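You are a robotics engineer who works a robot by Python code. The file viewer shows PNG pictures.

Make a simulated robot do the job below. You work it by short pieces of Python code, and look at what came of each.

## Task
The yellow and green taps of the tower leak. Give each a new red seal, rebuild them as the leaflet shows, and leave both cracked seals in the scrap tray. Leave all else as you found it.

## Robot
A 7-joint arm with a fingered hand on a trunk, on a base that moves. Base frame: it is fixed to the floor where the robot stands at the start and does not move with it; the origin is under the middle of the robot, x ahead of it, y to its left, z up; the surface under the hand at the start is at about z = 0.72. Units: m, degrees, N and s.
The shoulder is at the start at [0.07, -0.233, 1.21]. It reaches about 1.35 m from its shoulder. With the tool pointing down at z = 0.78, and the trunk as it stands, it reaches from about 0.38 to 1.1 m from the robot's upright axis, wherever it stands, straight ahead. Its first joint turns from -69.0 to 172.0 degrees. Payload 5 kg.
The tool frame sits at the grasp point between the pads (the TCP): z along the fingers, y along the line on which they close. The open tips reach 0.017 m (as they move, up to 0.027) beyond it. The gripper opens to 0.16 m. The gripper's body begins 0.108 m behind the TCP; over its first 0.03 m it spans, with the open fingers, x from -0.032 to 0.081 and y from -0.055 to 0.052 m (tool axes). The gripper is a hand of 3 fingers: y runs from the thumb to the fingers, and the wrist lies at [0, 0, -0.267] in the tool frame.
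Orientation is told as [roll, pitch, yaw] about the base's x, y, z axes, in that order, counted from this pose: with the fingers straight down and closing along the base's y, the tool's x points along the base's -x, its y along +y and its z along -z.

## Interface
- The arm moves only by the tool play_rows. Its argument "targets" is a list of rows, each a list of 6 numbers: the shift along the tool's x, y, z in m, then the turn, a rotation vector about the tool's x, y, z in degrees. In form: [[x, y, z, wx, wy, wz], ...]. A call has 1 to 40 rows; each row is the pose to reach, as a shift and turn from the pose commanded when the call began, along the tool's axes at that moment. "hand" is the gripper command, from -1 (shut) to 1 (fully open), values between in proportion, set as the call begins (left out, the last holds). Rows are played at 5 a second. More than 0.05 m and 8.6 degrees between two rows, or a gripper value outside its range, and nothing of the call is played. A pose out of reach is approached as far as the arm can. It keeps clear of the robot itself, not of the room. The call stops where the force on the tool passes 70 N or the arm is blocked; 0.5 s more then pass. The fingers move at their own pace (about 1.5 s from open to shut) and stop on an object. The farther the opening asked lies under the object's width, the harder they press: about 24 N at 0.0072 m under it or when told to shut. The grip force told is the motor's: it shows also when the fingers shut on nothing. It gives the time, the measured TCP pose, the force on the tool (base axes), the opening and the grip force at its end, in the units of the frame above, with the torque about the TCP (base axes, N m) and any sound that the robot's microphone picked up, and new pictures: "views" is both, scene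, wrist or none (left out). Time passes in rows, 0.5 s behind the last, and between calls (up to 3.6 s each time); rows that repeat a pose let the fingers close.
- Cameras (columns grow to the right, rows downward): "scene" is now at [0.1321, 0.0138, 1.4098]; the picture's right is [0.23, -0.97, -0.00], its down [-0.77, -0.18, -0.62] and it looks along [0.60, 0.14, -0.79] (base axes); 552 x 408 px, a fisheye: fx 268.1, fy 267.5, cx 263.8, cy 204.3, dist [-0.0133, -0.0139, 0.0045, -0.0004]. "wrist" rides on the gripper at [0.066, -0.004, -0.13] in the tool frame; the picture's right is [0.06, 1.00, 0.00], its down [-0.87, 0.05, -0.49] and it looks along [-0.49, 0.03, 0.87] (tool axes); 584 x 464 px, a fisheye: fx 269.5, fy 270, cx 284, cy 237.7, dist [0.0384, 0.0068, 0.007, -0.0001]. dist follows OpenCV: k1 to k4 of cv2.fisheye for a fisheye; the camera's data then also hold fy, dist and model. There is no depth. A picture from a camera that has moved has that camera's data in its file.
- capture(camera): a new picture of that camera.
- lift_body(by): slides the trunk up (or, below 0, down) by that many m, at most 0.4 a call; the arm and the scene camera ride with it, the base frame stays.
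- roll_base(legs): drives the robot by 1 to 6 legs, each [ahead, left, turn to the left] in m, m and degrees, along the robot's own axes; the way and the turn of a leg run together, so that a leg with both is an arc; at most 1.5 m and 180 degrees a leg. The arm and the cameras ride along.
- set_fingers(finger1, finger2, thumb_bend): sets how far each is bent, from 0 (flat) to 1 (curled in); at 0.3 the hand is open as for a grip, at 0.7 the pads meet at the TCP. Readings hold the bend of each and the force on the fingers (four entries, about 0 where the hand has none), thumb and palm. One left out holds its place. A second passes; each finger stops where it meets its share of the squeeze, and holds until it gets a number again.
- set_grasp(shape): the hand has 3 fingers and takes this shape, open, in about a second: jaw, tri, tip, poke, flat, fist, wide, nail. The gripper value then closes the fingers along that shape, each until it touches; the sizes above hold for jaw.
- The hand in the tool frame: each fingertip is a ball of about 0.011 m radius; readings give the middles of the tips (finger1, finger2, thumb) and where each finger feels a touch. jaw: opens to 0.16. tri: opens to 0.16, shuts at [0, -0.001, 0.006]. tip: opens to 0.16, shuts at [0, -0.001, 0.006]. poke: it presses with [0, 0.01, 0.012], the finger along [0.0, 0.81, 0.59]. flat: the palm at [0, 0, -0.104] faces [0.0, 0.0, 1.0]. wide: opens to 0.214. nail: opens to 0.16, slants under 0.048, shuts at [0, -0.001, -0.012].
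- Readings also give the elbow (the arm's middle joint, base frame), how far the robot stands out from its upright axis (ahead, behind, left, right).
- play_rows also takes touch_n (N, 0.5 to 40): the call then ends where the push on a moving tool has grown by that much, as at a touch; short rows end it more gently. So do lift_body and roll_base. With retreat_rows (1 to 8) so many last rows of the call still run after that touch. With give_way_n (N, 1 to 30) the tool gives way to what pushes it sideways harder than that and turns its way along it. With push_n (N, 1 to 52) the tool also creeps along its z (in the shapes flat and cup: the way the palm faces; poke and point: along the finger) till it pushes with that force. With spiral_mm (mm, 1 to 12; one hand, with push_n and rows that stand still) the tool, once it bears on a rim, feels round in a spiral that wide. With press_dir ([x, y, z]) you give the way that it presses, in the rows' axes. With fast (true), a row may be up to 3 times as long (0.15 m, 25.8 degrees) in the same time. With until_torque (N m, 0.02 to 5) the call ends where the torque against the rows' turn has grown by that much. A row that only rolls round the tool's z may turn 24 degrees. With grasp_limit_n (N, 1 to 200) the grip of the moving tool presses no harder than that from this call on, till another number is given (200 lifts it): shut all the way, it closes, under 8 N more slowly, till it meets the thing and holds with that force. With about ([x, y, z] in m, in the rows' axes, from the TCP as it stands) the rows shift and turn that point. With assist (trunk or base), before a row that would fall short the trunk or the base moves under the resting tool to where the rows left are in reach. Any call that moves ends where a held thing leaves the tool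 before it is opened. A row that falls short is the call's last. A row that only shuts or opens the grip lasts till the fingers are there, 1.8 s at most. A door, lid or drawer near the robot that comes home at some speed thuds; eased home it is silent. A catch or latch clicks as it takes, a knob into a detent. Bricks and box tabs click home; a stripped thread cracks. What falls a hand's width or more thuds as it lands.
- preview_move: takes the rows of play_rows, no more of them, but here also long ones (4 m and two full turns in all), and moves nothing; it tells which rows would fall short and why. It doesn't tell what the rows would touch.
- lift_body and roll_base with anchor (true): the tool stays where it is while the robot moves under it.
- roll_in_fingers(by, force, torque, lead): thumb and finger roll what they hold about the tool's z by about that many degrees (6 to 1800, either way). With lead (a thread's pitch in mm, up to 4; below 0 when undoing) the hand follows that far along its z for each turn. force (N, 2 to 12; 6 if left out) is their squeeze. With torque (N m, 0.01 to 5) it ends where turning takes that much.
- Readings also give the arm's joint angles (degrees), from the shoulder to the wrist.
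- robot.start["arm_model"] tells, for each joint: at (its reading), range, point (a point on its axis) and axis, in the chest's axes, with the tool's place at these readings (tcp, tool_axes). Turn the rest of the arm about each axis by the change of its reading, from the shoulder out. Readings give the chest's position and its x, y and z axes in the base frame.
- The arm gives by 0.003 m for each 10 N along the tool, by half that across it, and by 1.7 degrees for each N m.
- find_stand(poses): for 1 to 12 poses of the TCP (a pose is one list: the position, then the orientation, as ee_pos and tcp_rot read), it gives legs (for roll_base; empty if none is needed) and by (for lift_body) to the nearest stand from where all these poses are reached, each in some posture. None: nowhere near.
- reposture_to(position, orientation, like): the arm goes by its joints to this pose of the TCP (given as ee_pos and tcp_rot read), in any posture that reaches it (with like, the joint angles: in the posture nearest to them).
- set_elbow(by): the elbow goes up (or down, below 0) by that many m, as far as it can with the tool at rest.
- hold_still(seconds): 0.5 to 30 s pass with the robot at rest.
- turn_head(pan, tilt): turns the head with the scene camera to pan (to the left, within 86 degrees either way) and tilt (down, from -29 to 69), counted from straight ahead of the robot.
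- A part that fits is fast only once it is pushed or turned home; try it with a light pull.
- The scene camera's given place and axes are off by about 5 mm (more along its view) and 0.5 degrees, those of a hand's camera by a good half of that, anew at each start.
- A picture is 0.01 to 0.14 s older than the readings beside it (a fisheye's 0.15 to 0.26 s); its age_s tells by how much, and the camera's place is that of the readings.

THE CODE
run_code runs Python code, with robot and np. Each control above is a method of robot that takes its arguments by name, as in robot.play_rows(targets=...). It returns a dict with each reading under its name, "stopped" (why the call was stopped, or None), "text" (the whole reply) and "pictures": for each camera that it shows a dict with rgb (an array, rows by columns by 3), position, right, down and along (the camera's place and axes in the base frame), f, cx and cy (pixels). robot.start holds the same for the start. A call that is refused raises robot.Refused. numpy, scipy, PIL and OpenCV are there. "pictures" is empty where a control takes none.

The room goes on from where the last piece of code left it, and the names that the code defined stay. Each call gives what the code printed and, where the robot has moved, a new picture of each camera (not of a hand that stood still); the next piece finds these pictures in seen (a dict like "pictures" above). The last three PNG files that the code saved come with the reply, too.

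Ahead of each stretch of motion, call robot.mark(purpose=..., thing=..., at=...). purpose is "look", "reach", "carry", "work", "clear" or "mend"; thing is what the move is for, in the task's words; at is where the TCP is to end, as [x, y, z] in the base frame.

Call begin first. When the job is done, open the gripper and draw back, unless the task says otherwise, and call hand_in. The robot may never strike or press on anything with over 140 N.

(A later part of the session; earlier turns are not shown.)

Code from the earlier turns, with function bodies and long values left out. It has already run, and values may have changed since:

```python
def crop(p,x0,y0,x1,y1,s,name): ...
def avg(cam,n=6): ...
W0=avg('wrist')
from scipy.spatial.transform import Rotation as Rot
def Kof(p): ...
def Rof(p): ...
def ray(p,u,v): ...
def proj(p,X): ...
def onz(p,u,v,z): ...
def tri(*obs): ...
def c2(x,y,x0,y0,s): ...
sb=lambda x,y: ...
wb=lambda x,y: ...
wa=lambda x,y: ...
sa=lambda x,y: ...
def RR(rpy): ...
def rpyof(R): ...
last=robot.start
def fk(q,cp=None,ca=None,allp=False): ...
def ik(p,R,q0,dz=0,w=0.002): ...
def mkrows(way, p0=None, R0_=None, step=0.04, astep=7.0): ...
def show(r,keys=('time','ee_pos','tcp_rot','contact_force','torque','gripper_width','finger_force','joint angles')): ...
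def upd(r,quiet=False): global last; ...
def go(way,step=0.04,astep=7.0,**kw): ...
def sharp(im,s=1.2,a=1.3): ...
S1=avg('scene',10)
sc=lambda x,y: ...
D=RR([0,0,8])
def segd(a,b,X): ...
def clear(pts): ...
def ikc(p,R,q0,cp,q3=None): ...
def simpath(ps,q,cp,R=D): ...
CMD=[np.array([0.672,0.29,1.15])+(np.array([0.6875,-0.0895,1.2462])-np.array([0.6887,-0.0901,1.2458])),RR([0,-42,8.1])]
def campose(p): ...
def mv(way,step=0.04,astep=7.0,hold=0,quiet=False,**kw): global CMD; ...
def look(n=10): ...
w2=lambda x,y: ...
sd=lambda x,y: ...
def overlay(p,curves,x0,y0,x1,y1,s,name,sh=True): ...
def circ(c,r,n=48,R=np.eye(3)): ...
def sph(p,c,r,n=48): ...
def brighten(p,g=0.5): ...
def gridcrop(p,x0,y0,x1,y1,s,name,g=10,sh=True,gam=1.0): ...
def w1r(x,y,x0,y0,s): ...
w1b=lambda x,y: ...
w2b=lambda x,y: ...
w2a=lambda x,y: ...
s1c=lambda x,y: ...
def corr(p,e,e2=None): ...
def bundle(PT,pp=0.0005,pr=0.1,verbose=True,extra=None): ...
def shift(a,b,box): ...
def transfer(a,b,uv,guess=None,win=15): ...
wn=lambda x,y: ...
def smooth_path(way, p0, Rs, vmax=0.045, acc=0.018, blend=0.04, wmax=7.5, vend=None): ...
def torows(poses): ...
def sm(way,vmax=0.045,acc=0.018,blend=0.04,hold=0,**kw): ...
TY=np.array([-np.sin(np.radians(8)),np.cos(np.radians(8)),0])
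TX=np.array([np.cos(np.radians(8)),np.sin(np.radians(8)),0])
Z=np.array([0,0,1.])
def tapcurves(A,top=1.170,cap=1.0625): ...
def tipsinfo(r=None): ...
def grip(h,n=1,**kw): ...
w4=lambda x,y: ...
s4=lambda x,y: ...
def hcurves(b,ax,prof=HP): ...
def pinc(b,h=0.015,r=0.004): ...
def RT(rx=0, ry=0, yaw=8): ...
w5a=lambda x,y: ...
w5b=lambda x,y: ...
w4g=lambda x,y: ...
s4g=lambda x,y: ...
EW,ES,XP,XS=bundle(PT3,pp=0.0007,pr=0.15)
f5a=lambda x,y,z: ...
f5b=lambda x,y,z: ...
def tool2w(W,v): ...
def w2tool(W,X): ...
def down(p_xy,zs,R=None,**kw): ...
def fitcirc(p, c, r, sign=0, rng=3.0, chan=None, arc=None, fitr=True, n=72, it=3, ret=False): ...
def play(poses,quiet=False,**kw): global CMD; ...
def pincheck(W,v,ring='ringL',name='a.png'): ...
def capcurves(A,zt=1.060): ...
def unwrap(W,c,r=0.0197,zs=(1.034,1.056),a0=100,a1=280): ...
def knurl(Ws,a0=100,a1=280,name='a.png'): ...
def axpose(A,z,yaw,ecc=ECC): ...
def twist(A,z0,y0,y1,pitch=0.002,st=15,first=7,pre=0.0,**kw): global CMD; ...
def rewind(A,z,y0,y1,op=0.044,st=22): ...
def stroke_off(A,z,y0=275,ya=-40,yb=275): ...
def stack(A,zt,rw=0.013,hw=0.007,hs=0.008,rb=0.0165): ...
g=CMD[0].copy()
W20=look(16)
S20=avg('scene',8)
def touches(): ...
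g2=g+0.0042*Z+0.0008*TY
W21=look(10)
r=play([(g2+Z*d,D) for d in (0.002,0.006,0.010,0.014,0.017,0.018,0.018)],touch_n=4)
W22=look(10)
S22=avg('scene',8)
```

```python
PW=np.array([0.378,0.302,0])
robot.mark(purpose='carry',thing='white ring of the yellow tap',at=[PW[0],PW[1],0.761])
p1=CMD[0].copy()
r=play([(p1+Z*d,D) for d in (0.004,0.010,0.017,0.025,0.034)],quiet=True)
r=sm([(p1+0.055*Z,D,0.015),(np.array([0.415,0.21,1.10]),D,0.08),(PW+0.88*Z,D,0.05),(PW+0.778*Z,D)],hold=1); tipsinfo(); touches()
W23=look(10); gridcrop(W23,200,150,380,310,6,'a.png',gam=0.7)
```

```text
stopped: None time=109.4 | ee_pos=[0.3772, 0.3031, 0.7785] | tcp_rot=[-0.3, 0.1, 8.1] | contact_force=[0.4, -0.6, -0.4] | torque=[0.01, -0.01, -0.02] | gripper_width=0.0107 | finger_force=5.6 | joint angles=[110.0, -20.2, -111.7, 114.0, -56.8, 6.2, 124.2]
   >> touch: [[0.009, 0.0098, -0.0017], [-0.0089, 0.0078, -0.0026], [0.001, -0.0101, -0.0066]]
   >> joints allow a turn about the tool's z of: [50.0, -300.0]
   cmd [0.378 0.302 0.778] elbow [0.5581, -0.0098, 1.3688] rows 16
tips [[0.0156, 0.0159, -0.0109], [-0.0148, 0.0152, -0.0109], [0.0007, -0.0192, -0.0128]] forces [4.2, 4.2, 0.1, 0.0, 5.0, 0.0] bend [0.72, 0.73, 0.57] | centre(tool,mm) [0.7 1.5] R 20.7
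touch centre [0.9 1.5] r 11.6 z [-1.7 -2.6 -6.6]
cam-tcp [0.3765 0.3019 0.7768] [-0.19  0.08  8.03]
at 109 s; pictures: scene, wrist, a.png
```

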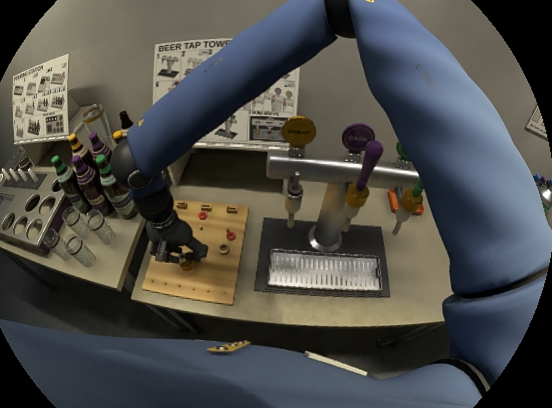

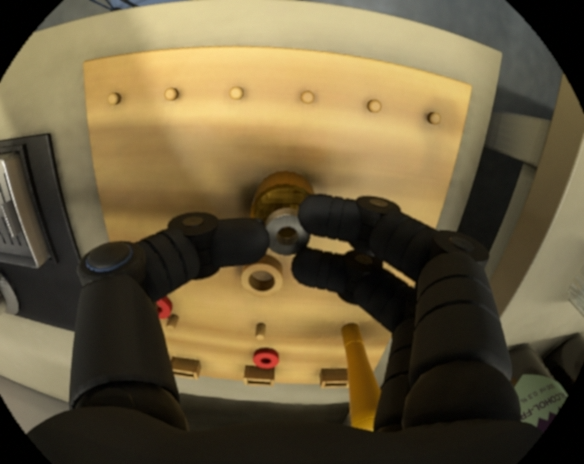

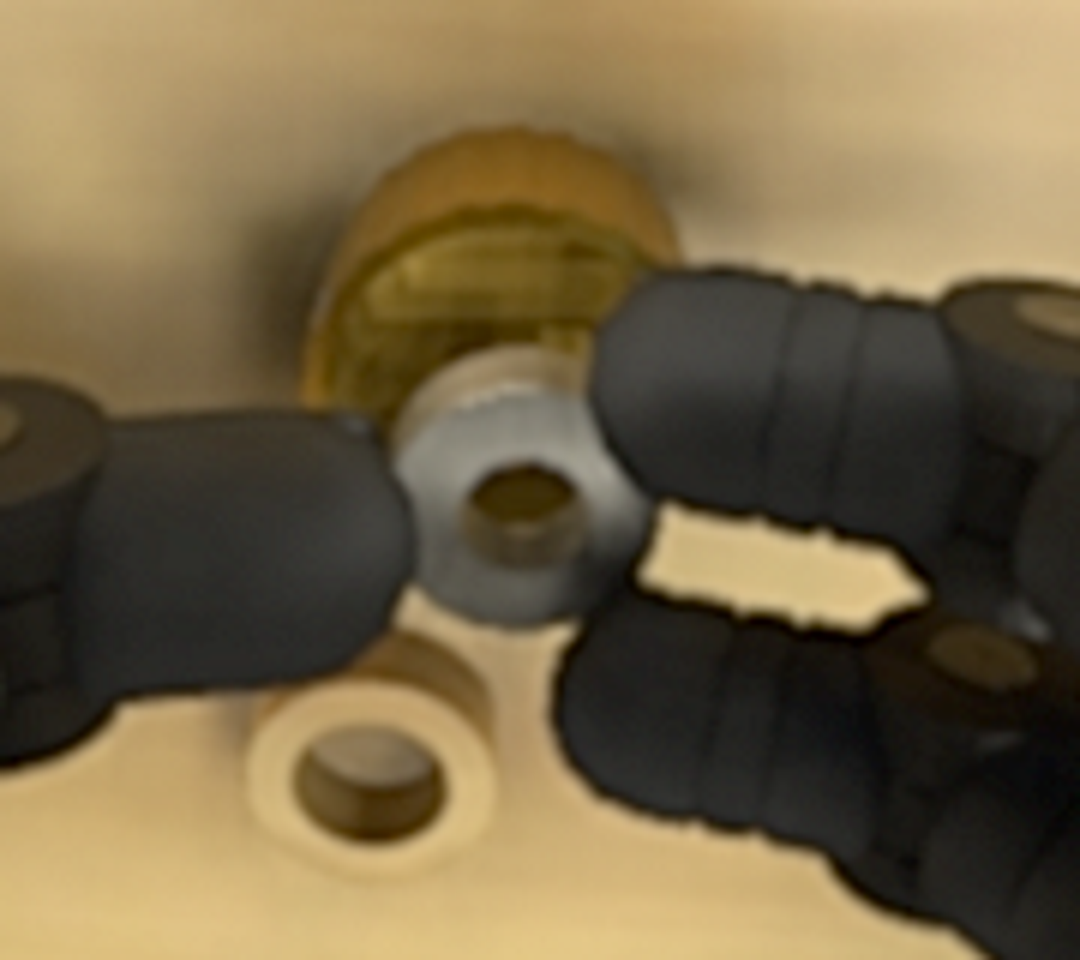

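```python
W23c=corr(W23,EW); cc=onz(W23c,*c2(498,385,200,150,6),0.7615); f=fitcirc(W23c,cc,0.0185,arc=[(130,260)],fitr=False,rng=2); rc=onz(W23c,*c2(525,515,200,150,6),W23['tcp'][2]+0.008); print(cc,f,rc,w2tool(W23,rc))
d=np.clip(f[0]-rc,-0.003,0.003); c=CMD[0]+[d[0],d[1],0]; print(d)
r=down(c,np.arange(0.774,0.753,-0.003),touch_n=2.5); tipsinfo(); touches()
P_Yw=dict(cmd=CMD[0].copy(),ee=np.array(last['ee_pos']))
```

```text
[0.3759 0.301  0.7615] (array([0.3756, 0.3022, 0.7615]), 0.0185, np.float64(0.20250019116079443)) [0.3769 0.3037 0.7848] [-0.0006  0.0017 -0.008 ]
[-0.0012 -0.0015 -0.003 ]
stopped: stopped in row 7: the force on the tool changed by as much as was asked; the commanded pose now lies on the row's line, as far along as the tool got time=111.2 | ee_pos=[0.377, 0.3001, 0.7622] | tcp_rot=[-0.3, 0.1, 8.1] | contact_force=[0.1, -0.4, 0.8] | torque=[0.0, 0.0, -0.01] | gripper_width=0.0106 | finger_force=6.1 | joint angles=[106.3, -19.7, -111.5, 113.5, -59.6, 3.8, 123.2]
   >> touch: [[0.0089, 0.0085, -0.002], [-0.0091, 0.0078, -0.0024], [0.0011, -0.0107, -0.007]]
   >> joints allow a turn about the tool's z of: [50.0, -290.0]
   >> stopped in row 7: the force on the tool changed by as much as was asked; the commanded pose now lies on the row's line, as far along as the tool got
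   cmd [0.3768 0.3005 0.7622] elbow [0.5702, -0.0114, 1.3411] rows 8
tips [[0.0156, 0.0159, -0.0109], [-0.0148, 0.0152, -0.0109], [0.0007, -0.0192, -0.0128]] forces [5.1, 5.2, 0.0, 0.0, 5.0, 0.1] bend [0.72, 0.73, 0.57] | centre(tool,mm) [0.7 1.5] R 20.7
touch centre [0.2 0.9] r 11.6 z [-2.  -2.4 -7. ]
at 111 s; pictures: scene, wrist
```

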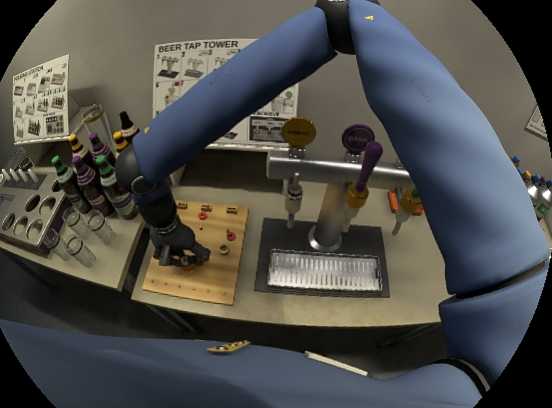

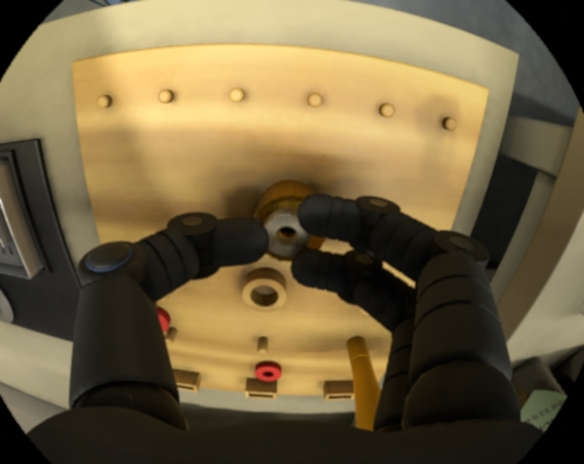

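```python
robot.mark(purpose='clear',thing='white ring of the yellow tap',at=list(CMD[0]+0.05*Z))
p1=CMD[0].copy()
r=play([(p1+0.0005*Z,D)]*2,hand=0.037/0.08-1,quiet=True); Wr=look(6); P_Yw['Wr']=Wr
gS=np.array([0.4564,0.0383,1.0435])
robot.mark(purpose='reach',thing='cracked seal of the yellow tap',at=list(gS))
r=sm([(p1+0.11*Z,D,0.05),(np.array([0.415,0.21,1.10]),D,0.08),(gS+0.078*Z,D,0.025),(gS,D)],hold=1)
W24=look(12); gridcrop(W24,200,170,380,330,6,'a.png',gam=0.7); gridcrop(Wr,200,150,380,310,4,'b.png',gam=0.7)
```

```text
cam-tcp [0.3757 0.301  0.7632] [-0.19  0.07  8.12]
stopped: None time=117.1 | ee_pos=[0.4559, 0.0369, 1.0435] | tcp_rot=[-0.2, 0.1, 8.1] | contact_force=[-0.7, 0.5, 0.2] | torque=[-0.02, 0.03, -0.03] | gripper_width=0.0352 | finger_force=0.0 | joint angles=[126.9, 18.0, -98.7, 134.6, -66.8, 26.8, 111.3]
   >> joints allow a turn about the tool's z of: [60.0, -280.0]
   cmd [0.4564 0.0383 1.0435] elbow [0.5093, -0.3722, 1.5307] rows 18
cam-tcp [0.4547 0.0381 1.0418] [-0.22  0.13  8.02]
at 117 s; pictures: scene, wrist, a.png, b.png
```

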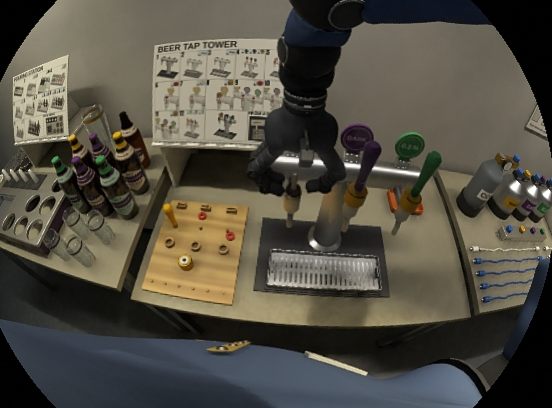

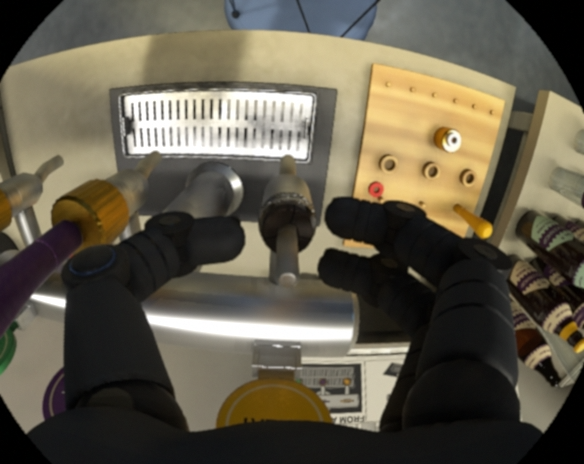

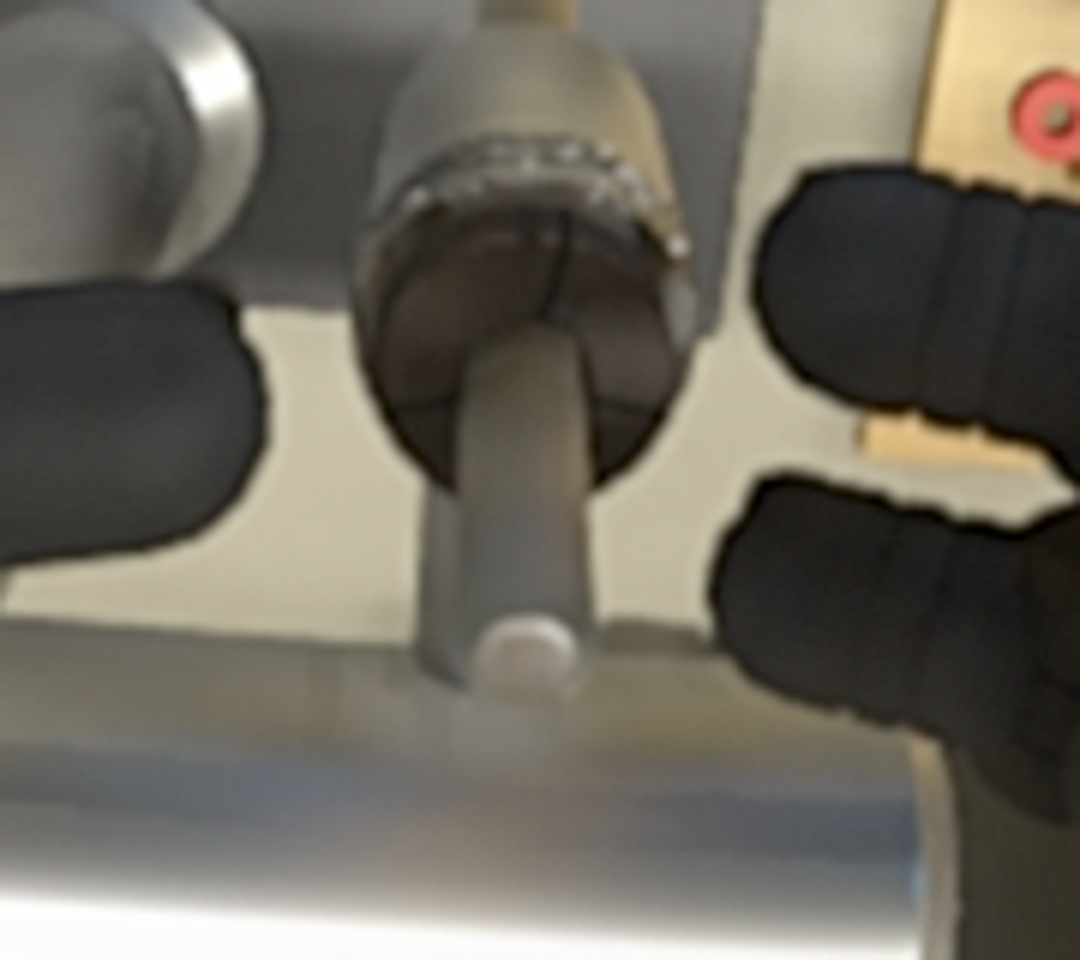

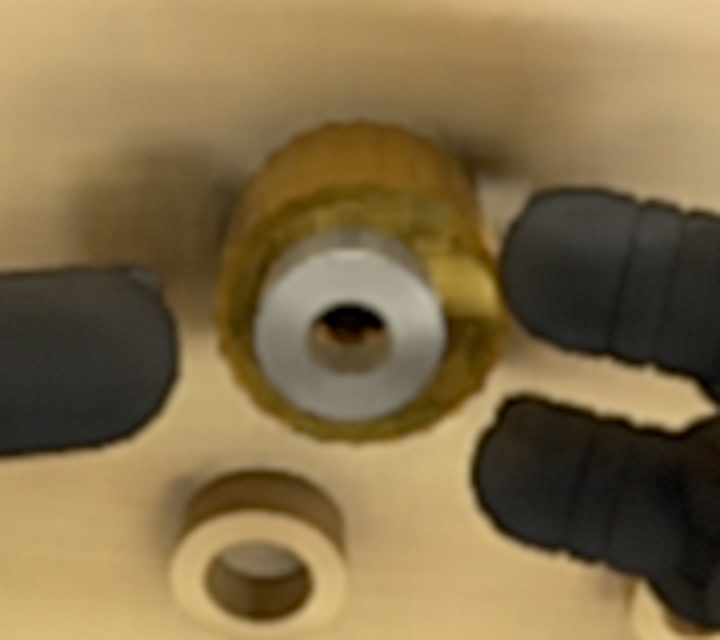

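```python
r=grip(-1,n=2,grasp_limit_n=6); touches()
G_Ys=dict(cmd=CMD[0].copy())
robot.mark(purpose='carry',thing='cracked seal of the yellow tap',at=list(gS+0.06*Z))
r=play([(gS+Z*d,D) for d in (0.002,0.006,0.010,0.015,0.02,0.025,0.026)],touch_n=4); tipsinfo(); touches()
W25=look(10); gridcrop(W25,200,150,380,310,6,'a.png',gam=0.7)
W0c=corr(W0,EW)
for z in (0.74,0.745):
    print(np.array([onz(W0c,*c2(u,v,130,0,3.5),z) for u,v in [(68,512),(238,478),(262,610),(95,637)]]))
gridcrop(W0,135,125,220,195,10,'b.png'); gridcrop(S1,375,175,435,225,14,'c.png')
```

```text
stopped: None time=118.7 | ee_pos=[0.4559, 0.0369, 1.0435] | tcp_rot=[-0.2, 0.1, 8.1] | contact_force=[1.0, 0.1, 1.1] | torque=[-0.02, 0.0, 0.03] | gripper_width=0.0137 | finger_force=6.1 | joint angles=[126.9, 18.0, -98.7, 134.6, -66.8, 26.8, 111.3]
   >> mean force: [0.12, 0.22, 0.4]
   >> touch: [[0.0091, 0.0084, -0.002], [-0.0091, 0.0088, -0.0027], [0.0009, -0.0132, -0.0026]]
   >> joints allow a turn about the tool's z of: [60.0, -280.0]
   cmd [0.4564 0.0383 1.0435] elbow [0.5093, -0.3722, 1.5307] rows 2
tips [[0.0147, 0.0165, -0.0105], [-0.0148, 0.0155, -0.0107], [-0.0002, -0.0219, -0.0134]] forces [3.0, 3.2, 0.1, 0.0, 5.3, 0.1] bend [0.72, 0.72, 0.56] | centre(tool,mm) [ 0.5 -0.1] R 21.8
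touch centre [-0.2 -0.4] r 12.8 z [-2.  -2.7 -2.6]
stopped: None time=120.5 | ee_pos=[0.4545, 0.0396, 1.0711] | tcp_rot=[-0.2, 0.1, 8.1] | contact_force=[-1.0, 0.5, 0.3] | torque=[0.02, 0.03, -0.03] | gripper_width=0.013 | finger_force=6.2 | joint angles=[128.7, 18.7, -97.0, 133.6, -67.7, 30.1, 110.4]
   >> touch: [[0.0092, 0.0088, -0.002], [-0.0093, 0.0089, -0.0015], [0.0006, -0.0148, -0.0026]]
   >> joints allow a turn about the tool's z of: [60.0, -280.0]
   cmd [0.4564 0.0383 1.0695] elbow [0.4991, -0.3767, 1.5432] rows 7
tips [[0.0147, 0.0165, -0.0105], [-0.0148, 0.0155, -0.0107], [-0.0002, -0.0219, -0.0134]] forces [4.0, 4.1, 0.0, 0.1, 5.9, 0.0] bend [0.72, 0.72, 0.56] | centre(tool,mm) [ 0.5 -0.1] R 21.8
touch centre [-0.1 -1.2] r 13.6 z [-2.  -1.5 -2.6]
cam-tcp [0.4555 0.0386 1.0703] [-0.13  0.04  8.05]
[[ 0.7383 -0.4214  0.74  ]
 [ 0.7167 -0.2911  0.74  ]
 [ 0.8106 -0.2774  0.74  ]
 [ 0.8327 -0.41    0.74  ]]
[[ 0.7373 -0.4188  0.745 ]
 [ 0.716  -0.2895  0.745 ]
 [ 0.8091 -0.2759  0.745 ]
 [ 0.831  -0.4075  0.745 ]]
at 121 s; pictures: scene, wrist, a.png, b.png, c.png
```

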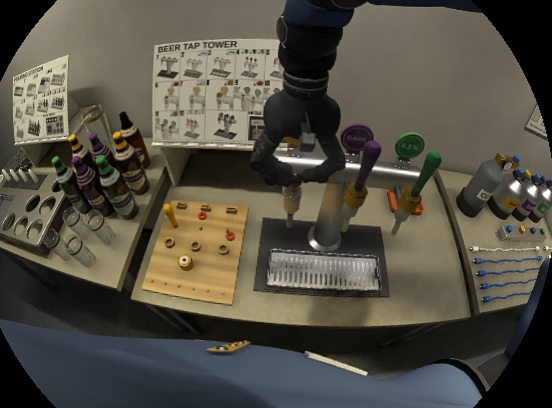

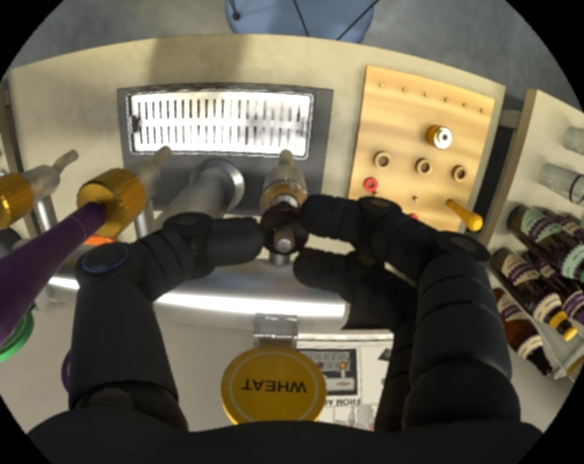

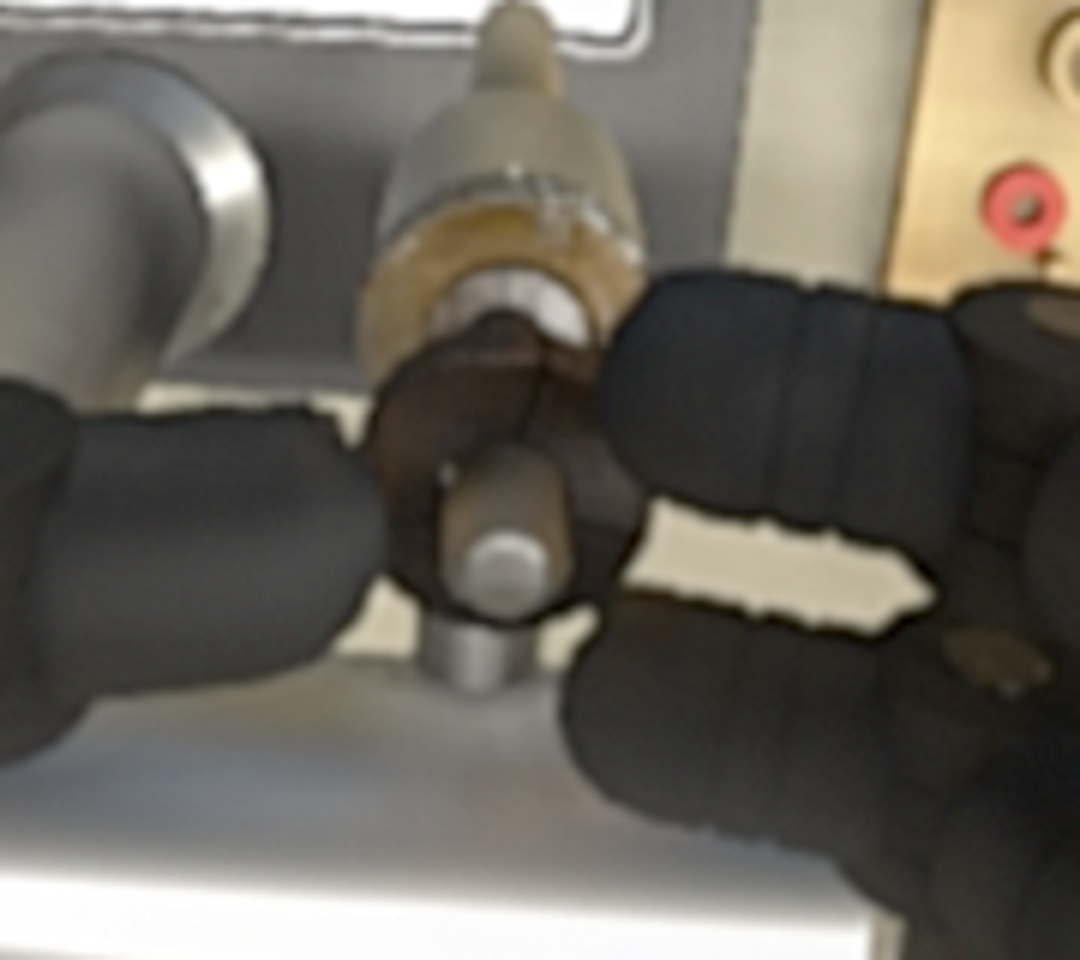

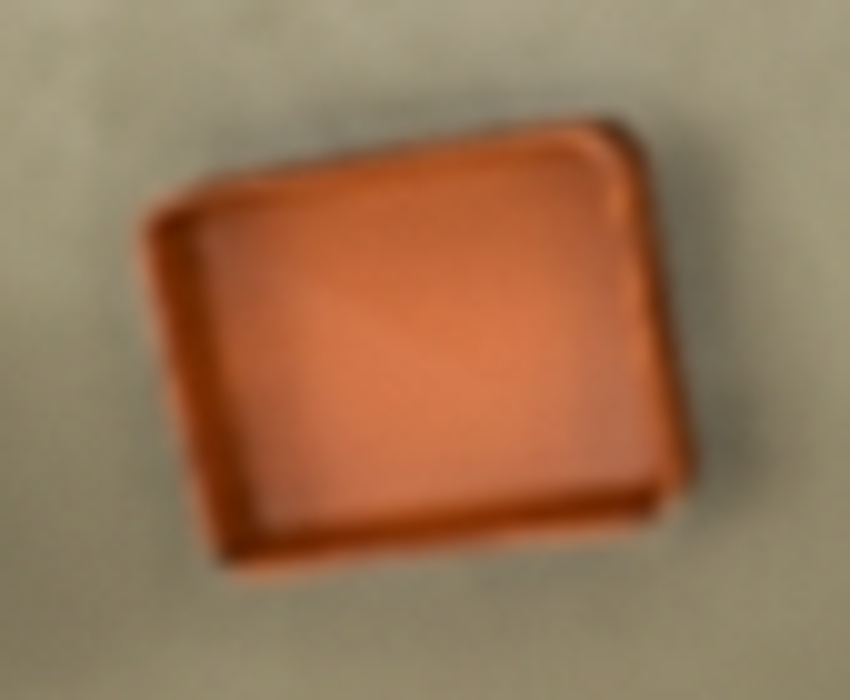

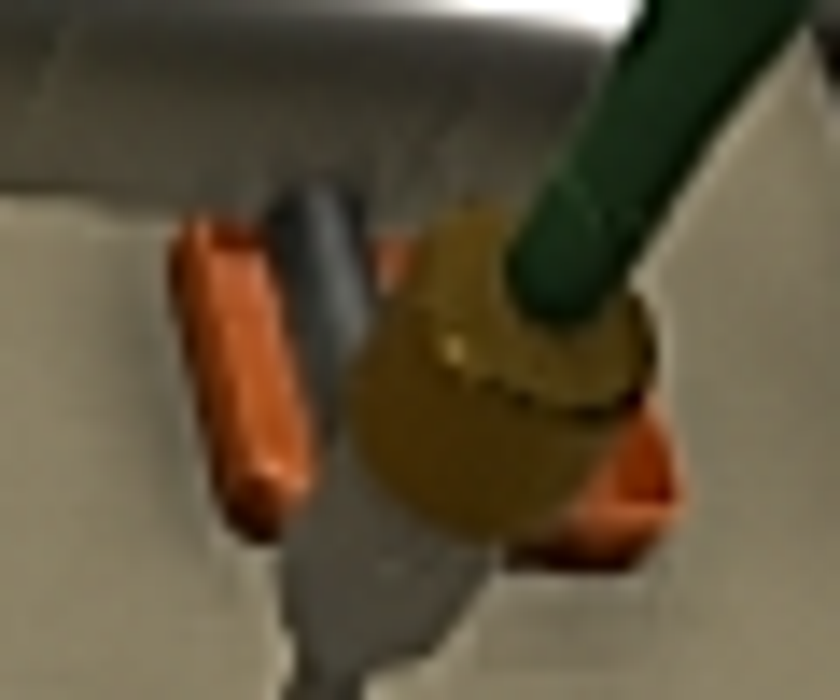

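```python
TR=np.array([0.773,-0.347,0]); p1=CMD[0].copy()
way=[(np.array([p1[0],p1[1],1.215]),D,0.035),(np.array([0.60,-0.13,1.225]),D,0.08),(TR+1.13*Z,D,0.09),(TR+0.80*Z,D)]
ps=[(p1+Z*d,D) for d in (0.004,0.011,0.020)]; ps+=smooth_path(way,ps[-1][0],D); ps+=[ps[-1]]
print(robot.preview_move(targets=torows(ps))['text'][:300]); print(np.array([p for p,_ in ps]).round(3))
```

```text
every row is in reach
fingertips at the last pose, as now bent (base frame): [[0.755, -0.333, 0.813], [0.785, -0.329, 0.813], [0.775, -0.369, 0.815]]
[[ 0.456  0.038  1.074]
 [ 0.456  0.038  1.08 ]
 [ 0.456  0.038  1.09 ]
 [ 0.456  0.038  1.102]
 [ 0.456  0.038  1.131]
 [ 0.456  0.038  1.175]
 [ 0.463  0.03   1.208]
 [ 0.487  0.002  1.217]
 [ 0.515 -0.031  1.219]
 [ 0.544 -0.064  1.221]
 [ 0.572 -0.097  1.221]
 [ 0.599 -0.13   1.218]
 [ 0.626 -0.162  1.209]
 [ 0.652 -0.195  1.197]
 [ 0.677 -0.227  1.183]
 [ 0.703 -0.259  1.168]
 [ 0.728 -0.291  1.154]
 [ 0.749 -0.317  1.134]
 [ 0.763 -0.335  1.106]
 [ 0.771 -0.345  1.072]
 [ 0.773 -0.347  1.03 ]
 [ 0.773 -0.347  0.987]
 [ 0.773 -0.347  0.943]
 [ 0.773 -0.347  0.9  ]
 [ 0.773 -0.347  0.856]
 [ 0.773 -0.347  0.82 ]
 [ 0.773 -0.347  0.801]
 [ 0.773 -0.347  0.8  ]
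 [ 0.773 -0.347  0.8  ]]
at 121 s; pictures: scene, wrist
```

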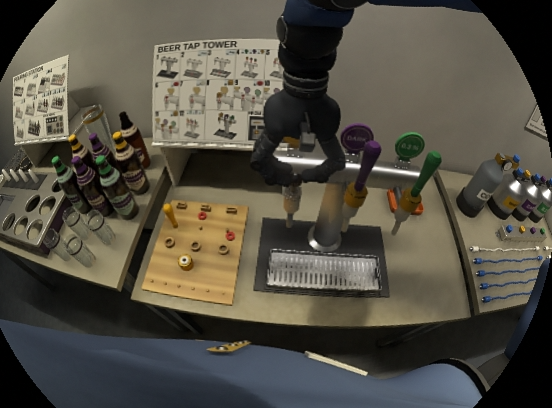

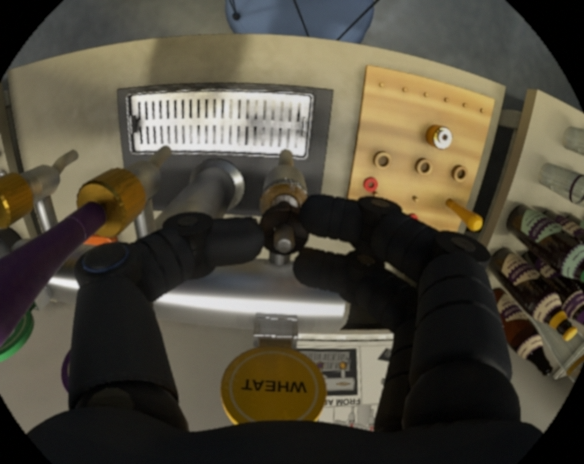

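```python
robot.mark(purpose='carry',thing='cracked seal of the yellow tap',at=[TR[0],TR[1],0.745])
r=play(ps); tipsinfo()
W26=look(10); W26c=corr(W26,EW); gridcrop(W26,160,80,420,320,4.5,'a.png')
```

```text
stopped: None time=127.1 | ee_pos=[0.7727, -0.3462, 0.8025] | tcp_rot=[-0.2, 0.1, 8.1] | contact_force=[-0.4, 0.0, 0.6] | torque=[-0.01, 0.0, -0.02] | gripper_width=0.0127 | finger_force=6.0 | joint angles=[111.1, 44.0, -128.1, 101.1, -64.9, 10.1, 46.3]
   >> touch: [[0.009, 0.0092, -0.0026], [-0.0087, 0.0088, -0.0025], [0.0007, -0.0136, -0.0024]]
   >> joints allow a turn about the tool's z of: [130.0, -220.0]
   cmd [ 0.773 -0.347  0.8  ] elbow [0.4746, -0.6032, 1.3391] rows 29
tips [[0.0147, 0.0165, -0.0105], [-0.0148, 0.0155, -0.0107], [-0.0004, -0.0203, -0.0126]] forces [4.6, 4.8, 0.1, 0.0, 5.8, 0.1] bend [0.72, 0.72, 0.56] | centre(tool,mm) [0.5 0.8] R 21.2
cam-tcp [ 0.7725 -0.3467  0.8021] [-0.2   0.01  8.07]
at 127 s; pictures: scene, wrist, a.png
```

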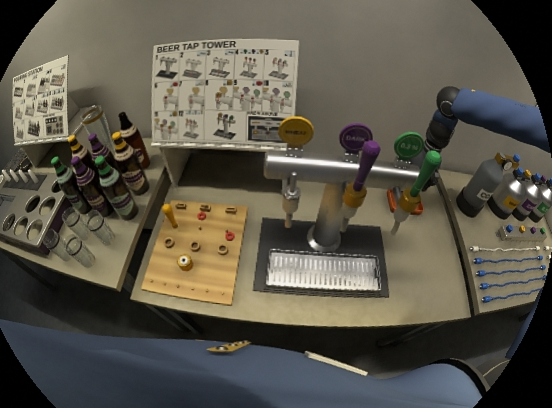

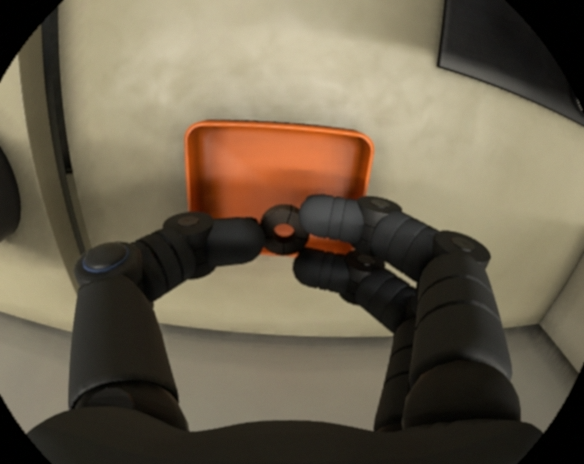

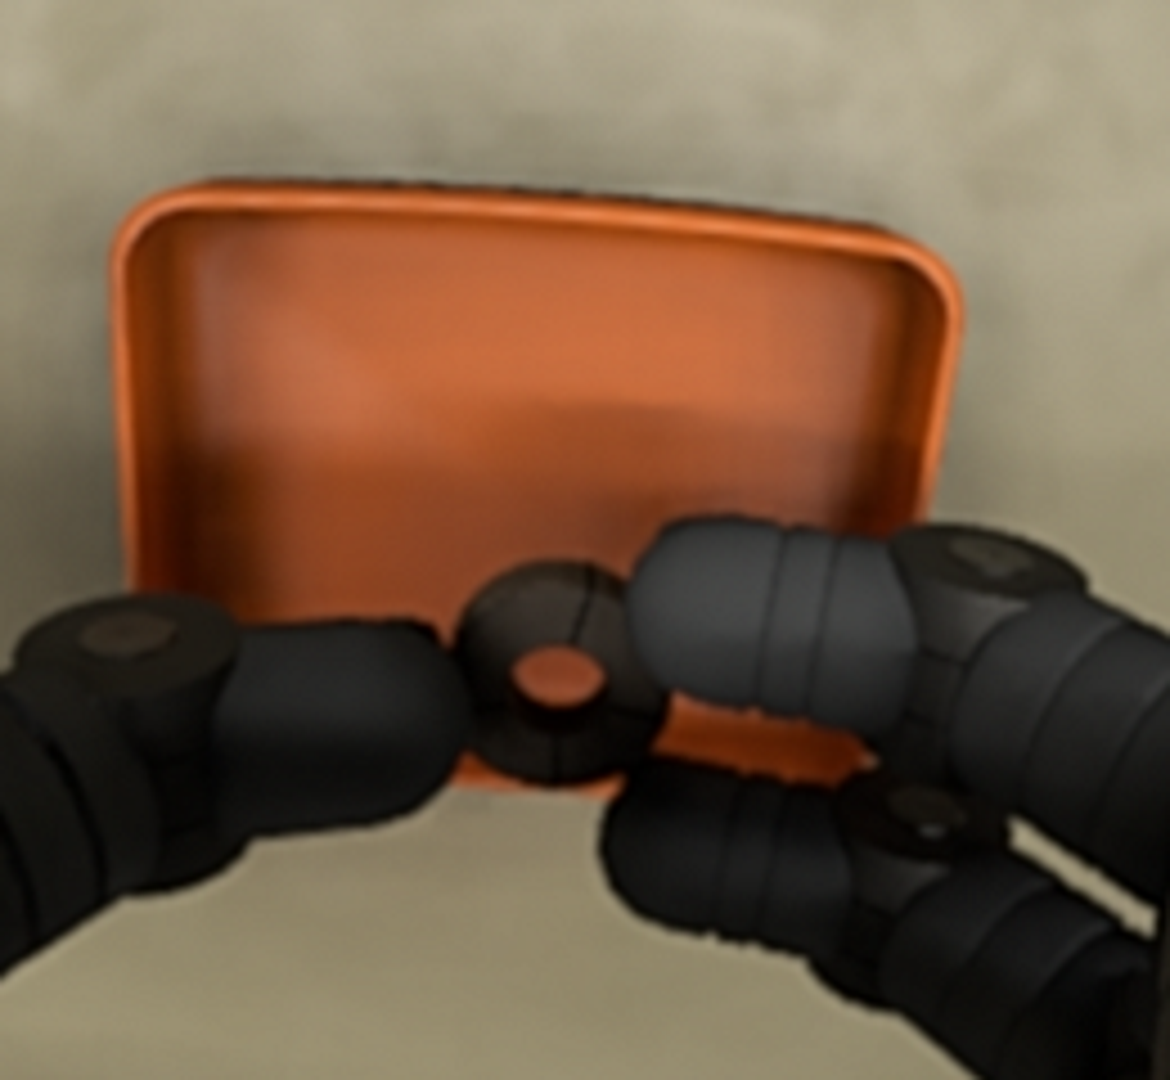

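```python
w26=lambda x,y:(W26c,*c2(x,y,160,80,4.5)); w0=lambda x,y:(W0c,*c2(x,y,135,125,10))
print(tri(w26(140,222),w0(153,217)),tri(w26(937,268),w0(618,143)))
for z in (0.745,0.75):
    Q=np.array([onz(*w26(u,v),z) for u,v in [(135,500),(915,480),(540,222),(540,775)]]); print(z,((Q-TR)@np.array([TX,TY]).T).round(4).tolist())
# outer extent of the finger joints in the tool frame
for u,v in [(15,650),(1087,580)]: print(w2tool(W26,onz(*w26(u,v),W26['tcp'][2]+0.011)))
```

```text
(array([ 0.7413, -0.4234,  0.732 ]), [array([ 0.1, -0.9]), array([0. , 0.3])]) (array([ 0.7233, -0.2955,  0.7369]), [array([-0.1,  0.4]), array([-0. , -0.1])])
0.745 [[0.0029, -0.0702], [-0.0088, 0.0576], [-0.0444, -0.0056], [0.0515, 0.0001]]
0.75 [[0.001, -0.0684], [-0.0103, 0.0559], [-0.045, -0.0056], [0.0484, -0.0]]
[ 0.0035 -0.0623 -0.0108]
[ 0.02    0.0567 -0.0112]
at 127 s; pictures: none, as the robot has not moved
```

```python
t1=TR+0.012*TY+0.002*TX
r=play([(t1+z*Z,D) for z in (0.792,0.778,0.764,0.754,0.749,0.748)],quiet=True); print(r['ee_pos'],r['contact_force'])
robot.mark(purpose='clear',thing='cracked seal of the yellow tap',at=list(t1+0.80*Z))
r=grip(0.038/0.08-1,n=2)
W27=look(6); gridcrop(W27,160,80,420,320,4,'a.png')
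# plan the way back to the nearer new seal and check the forearm
SB=XP['sealB'].copy(); print(SB)
cp=np.array(last['chest position']); q=np.array(last['joint angles'])
for p in [(0.773,-0.347,1.13),(0.6,-0.1,1.225),(0.5,0.2,1.2),(0.5,0.207,1.0),(0.5,0.207,0.8),(0.5,0.207,0.733)]:
    q,e=simpath([p],q,cp); pts=fk(q,cp,allp=True)[2]; print(p,q.round(0),pts[3].round(3),pts[4].round(3),clear(pts).round(3))
```

```text
[0.7724, -0.3347, 0.75] [-0.4, -0.2, -0.8]
stopped: None time=130.5 | ee_pos=[0.7721, -0.3348, 0.7503] | tcp_rot=[-0.2, 0.1, 8.1] | contact_force=[-0.1, 0.5, 0.1] | torque=[-0.03, 0.05, 0.0] | gripper_width=0.0342 | finger_force=0.1 | joint angles=[104.7, 43.8, -124.5, 99.7, -64.7, 6.1, 46.0]
   >> mean force: [0.07, -0.04, -0.07]
   >> joints allow a turn about the tool's z of: [130.0, -220.0]
   cmd [ 0.7733 -0.3348  0.748 ] elbow [0.4858, -0.5965, 1.294] rows 2
tips [[0.0152, 0.0304, -0.0111], [-0.0144, 0.0288, -0.0106], [0.0, -0.0308, -0.0131]] forces [0.0, 0.1, 0.0, 0.1, 0.1, 0.0] bend [0.65, 0.65, 0.5] | centre(tool,mm) [1.9 1.2] R 32.1
cam-tcp [ 0.7722 -0.3348  0.7498] [-0.2  -0.02  8.03]
[0.5027 0.2092 0.7408]
(0.773, -0.347, 1.13) [ 134.   41. -125.   96.  -84.   31.   38.] [ 0.407 -0.581  1.496] [ 0.738 -0.314  1.477] 0.357
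(0.6, -0.1, 1.225) [ 140.   31. -107.  115.  -82.   42.   73.] [ 0.402 -0.493  1.58 ] [ 0.537 -0.09   1.561] 0.354
(0.5, 0.2, 1.2) [135.   4. -93. 109. -73.  42. 101.] [ 0.47  -0.241  1.602] [0.44  0.179 1.536] 0.34
(0.5, 0.207, 1.0) [ 122.    0. -101.  116.  -66.   24.  109.] [ 0.553 -0.203  1.494] [0.466 0.19  1.353] 0.197
(0.5, 0.207, 0.8) [ 108.   -5. -113.  114.  -61.    7.  109.] [ 0.605 -0.155  1.362] [0.49  0.202 1.16 ] 0.095
(0.5, 0.207, 0.733) [ 103.   -6. -117.  112.  -59.    2.  108.] [ 0.615 -0.14   1.313] [0.497 0.206 1.094] 0.043
at 131 s; pictures: scene, wrist, a.png
```

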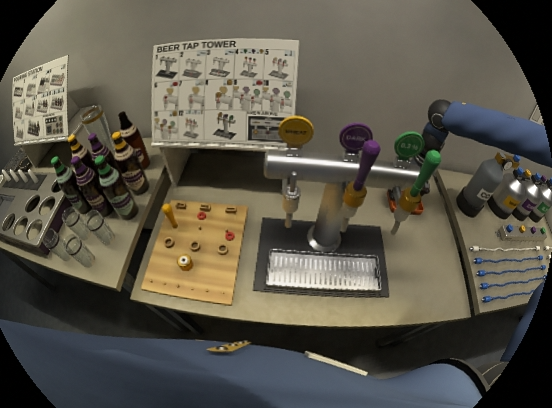

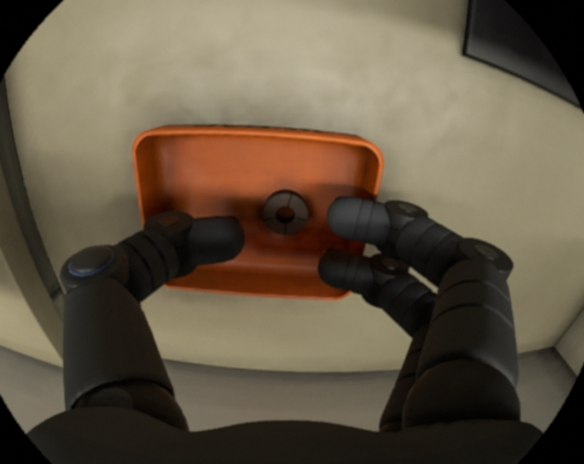

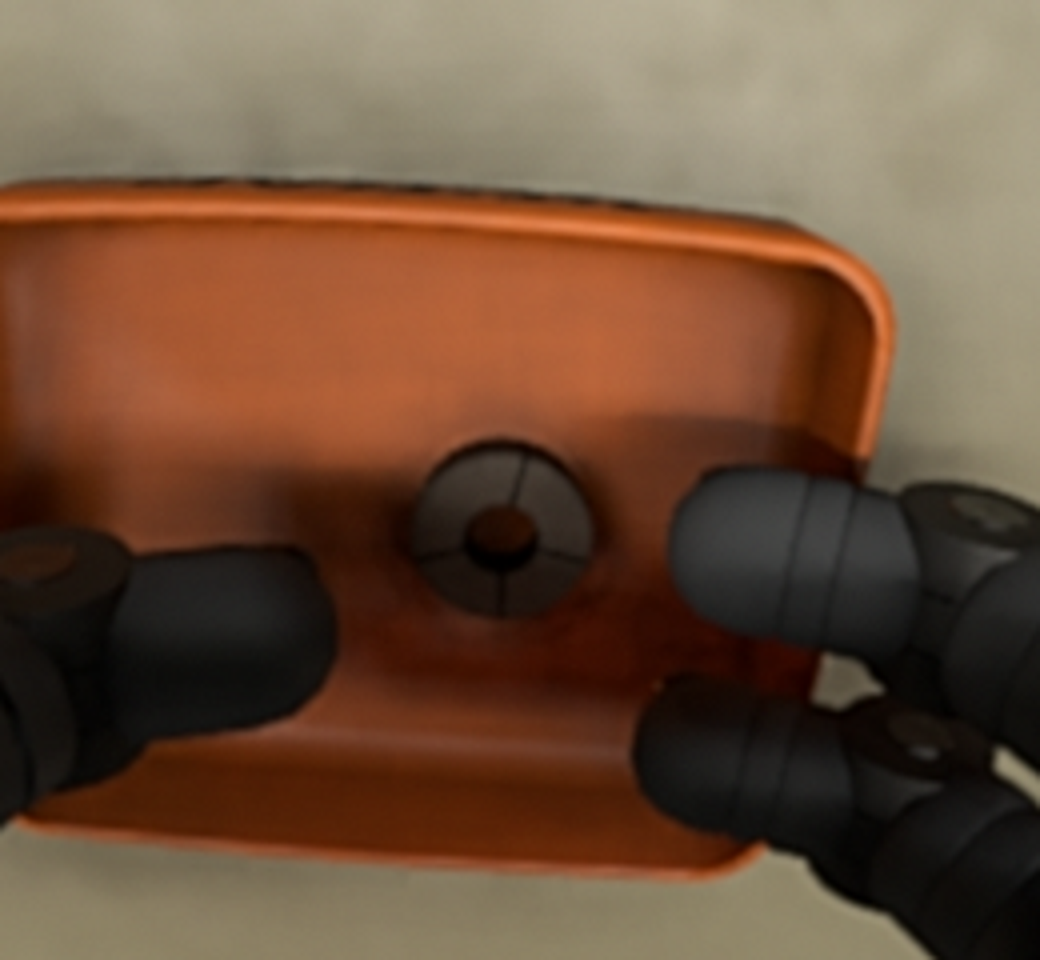

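```python
SB=np.array([0.5027,0.2092,0]); YB=198
robot.mark(purpose='reach',thing='new red seal for the yellow tap',at=[SB[0],SB[1],0.732])
p1=CMD[0].copy()
way=[(np.array([p1[0],p1[1],1.15]),RT(0,0,55),0.09),(np.array([0.62,-0.11,1.22]),RT(0,0,100),0.08),(np.array([0.505,0.225,1.21]),RT(0,0,155),0.09),(SB+0.008*TY+0.90*Z,RT(0,0,YB))]
ps=smooth_path(way,CMD[0],CMD[1]); print(len(ps),robot.preview_move(targets=torows(ps))['text'][:200]); print(np.array([p for p,_ in ps]).round(3)[7:27])
```

```text
33 would fall short: row 30, 31, 32, 33 (row 30: joint 5, 7 at its end (1 is at the shoulder); short by 0.015 m and 112.0 degrees; another posture of the arm reaches the last pose; with assist the robot 
[[ 0.773 -0.335  1.058]
 [ 0.771 -0.331  1.099]
 [ 0.762 -0.318  1.131]
 [ 0.747 -0.296  1.156]
 [ 0.726 -0.266  1.171]
 [ 0.702 -0.23   1.183]
 [ 0.678 -0.194  1.194]
 [ 0.654 -0.159  1.204]
 [ 0.632 -0.121  1.212]
 [ 0.613 -0.082  1.217]
 [ 0.596 -0.041  1.218]
 [ 0.582  0.001  1.217]
 [ 0.568  0.043  1.215]
 [ 0.553  0.085  1.214]
 [ 0.539  0.127  1.213]
 [ 0.525  0.167  1.209]
 [ 0.515  0.196  1.195]
 [ 0.508  0.215  1.17 ]
 [ 0.504  0.222  1.135]
 [ 0.504  0.222  1.091]]
at 131 s; pictures: scene, wrist
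```

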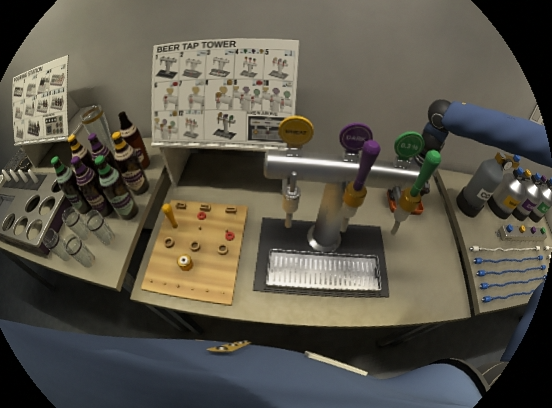

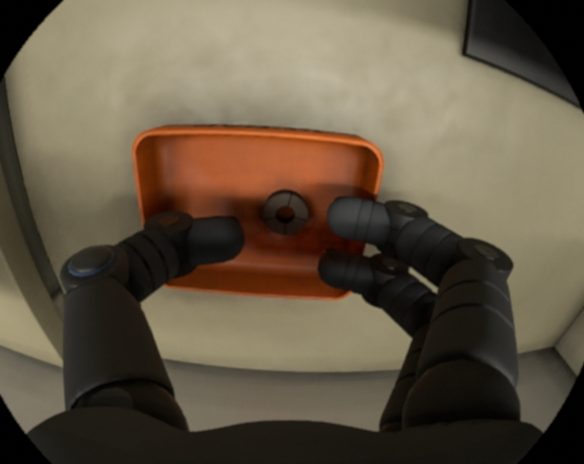

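```python
def torows(poses):
    p0,Rs=CMD; out=[]; prev=np.zeros(3)
    for p,R in poses:
        v=np.degrees(Rot.from_matrix(Rs.T@R).as_rotvec()); n=np.linalg.norm(v)
        if n>20:
            alt=v-360*v/n
            if np.linalg.norm(alt-prev)<np.linalg.norm(v-prev): v=alt
        prev=v; out.append([float(x) for x in (*(Rs.T@(p-p0)),*v)])
    return out
print(robot.preview_move(targets=torows(ps))['text'][:400]); print(np.array(torows(ps))[-6:])
```

```text
every row is in reach
fingertips at the last pose, as now bent (base frame): [[0.524, 0.193, 0.912], [0.495, 0.185, 0.912], [0.491, 0.247, 0.914]]
[[   0.1901    0.5879   -0.2983   -0.       -0.     -169.7132]
 [   0.1908    0.5868   -0.2537   -0.       -0.     -175.8907]
 [   0.1914    0.5858   -0.2092    0.        0.     -182.0681]
 [   0.192     0.5849   -0.1723    0.        0.     -187.1831]
 [   0.1922    0.5844   -0.1532    0.        0.     -189.827 ]
 [   0.1923    0.5844   -0.152     0.        0.     -190.    ]]
at 131 s; pictures: scene, wrist
```

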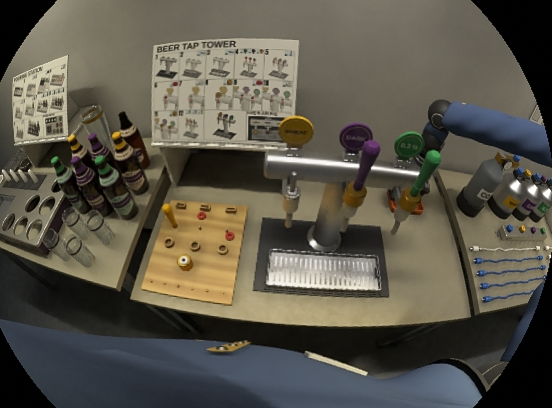

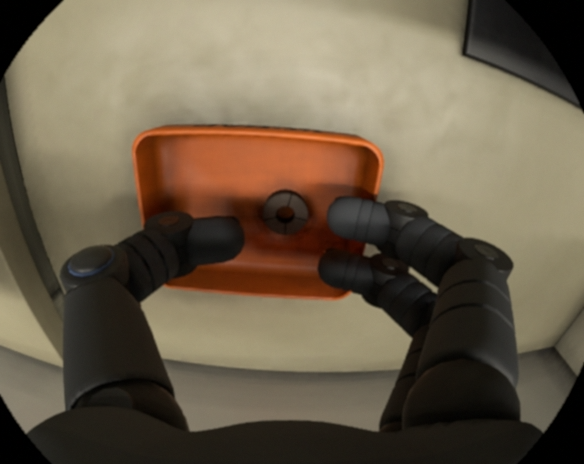

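```python
def armclear(zs=(),xy=None,R=None):
    cp=np.array(last['chest position']); q=np.array(last['joint angles']); pts=fk(q,cp,allp=True)[2]; print('now',q,pts[3].round(3),clear(pts).round(3))
    for z in zs:
        q,e=simpath([(xy[0],xy[1],z)],q,cp,R=CMD[1] if R is None else R); pts=fk(q,cp,allp=True)[2]; print(z,q.round(0),pts[3].round(3),clear(pts).round(3))
OBS=np.array([[0.545,0.05,1.143],[0.542,0.071,1.134],[0.548,0.029,1.134],[0.456,0.039,1.09],[0.472,-0.079,1.168],[0.487,-0.197,1.168],[0.56,-0.068,1.143],[0.577,-0.186,1.143],[0.54,0.095,1.05],[0.83,0.12,1.22],[0.79,0.3,1.22]])
r=play(ps); armclear((0.8,0.733),SB)
```

```text
stopped: None time=137.5 | ee_pos=[0.5026, 0.2179, 0.9027] | tcp_rot=[0.2, -0.2, -162.0] | contact_force=[-1.0, 1.1, -0.6] | torque=[0.0, 0.0, 0.0] | gripper_width=0.0342 | finger_force=0.0 | joint angles=[127.7, -8.1, -118.2, 116.5, -44.7, 20.1, -74.8]
   >> joints allow a turn about the tool's z of: [250.0, -100.0]
   cmd [0.5016 0.2171 0.9   ] elbow [0.5184, -0.1227, 1.5298] rows 33
now [ 127.7   -8.1 -118.2  116.5  -44.7   20.1  -74.8] [ 0.517 -0.118  1.533] 0.162
0.8 [ 120.  -11. -125.  115.  -42.   11.  -76.] [ 0.555 -0.094  1.46 ] 0.118
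0.733 [ 114.  -13. -129.  113.  -41.    6.  -77.] [ 0.573 -0.072  1.408] 0.077
at 138 s; pictures: scene, wrist
```

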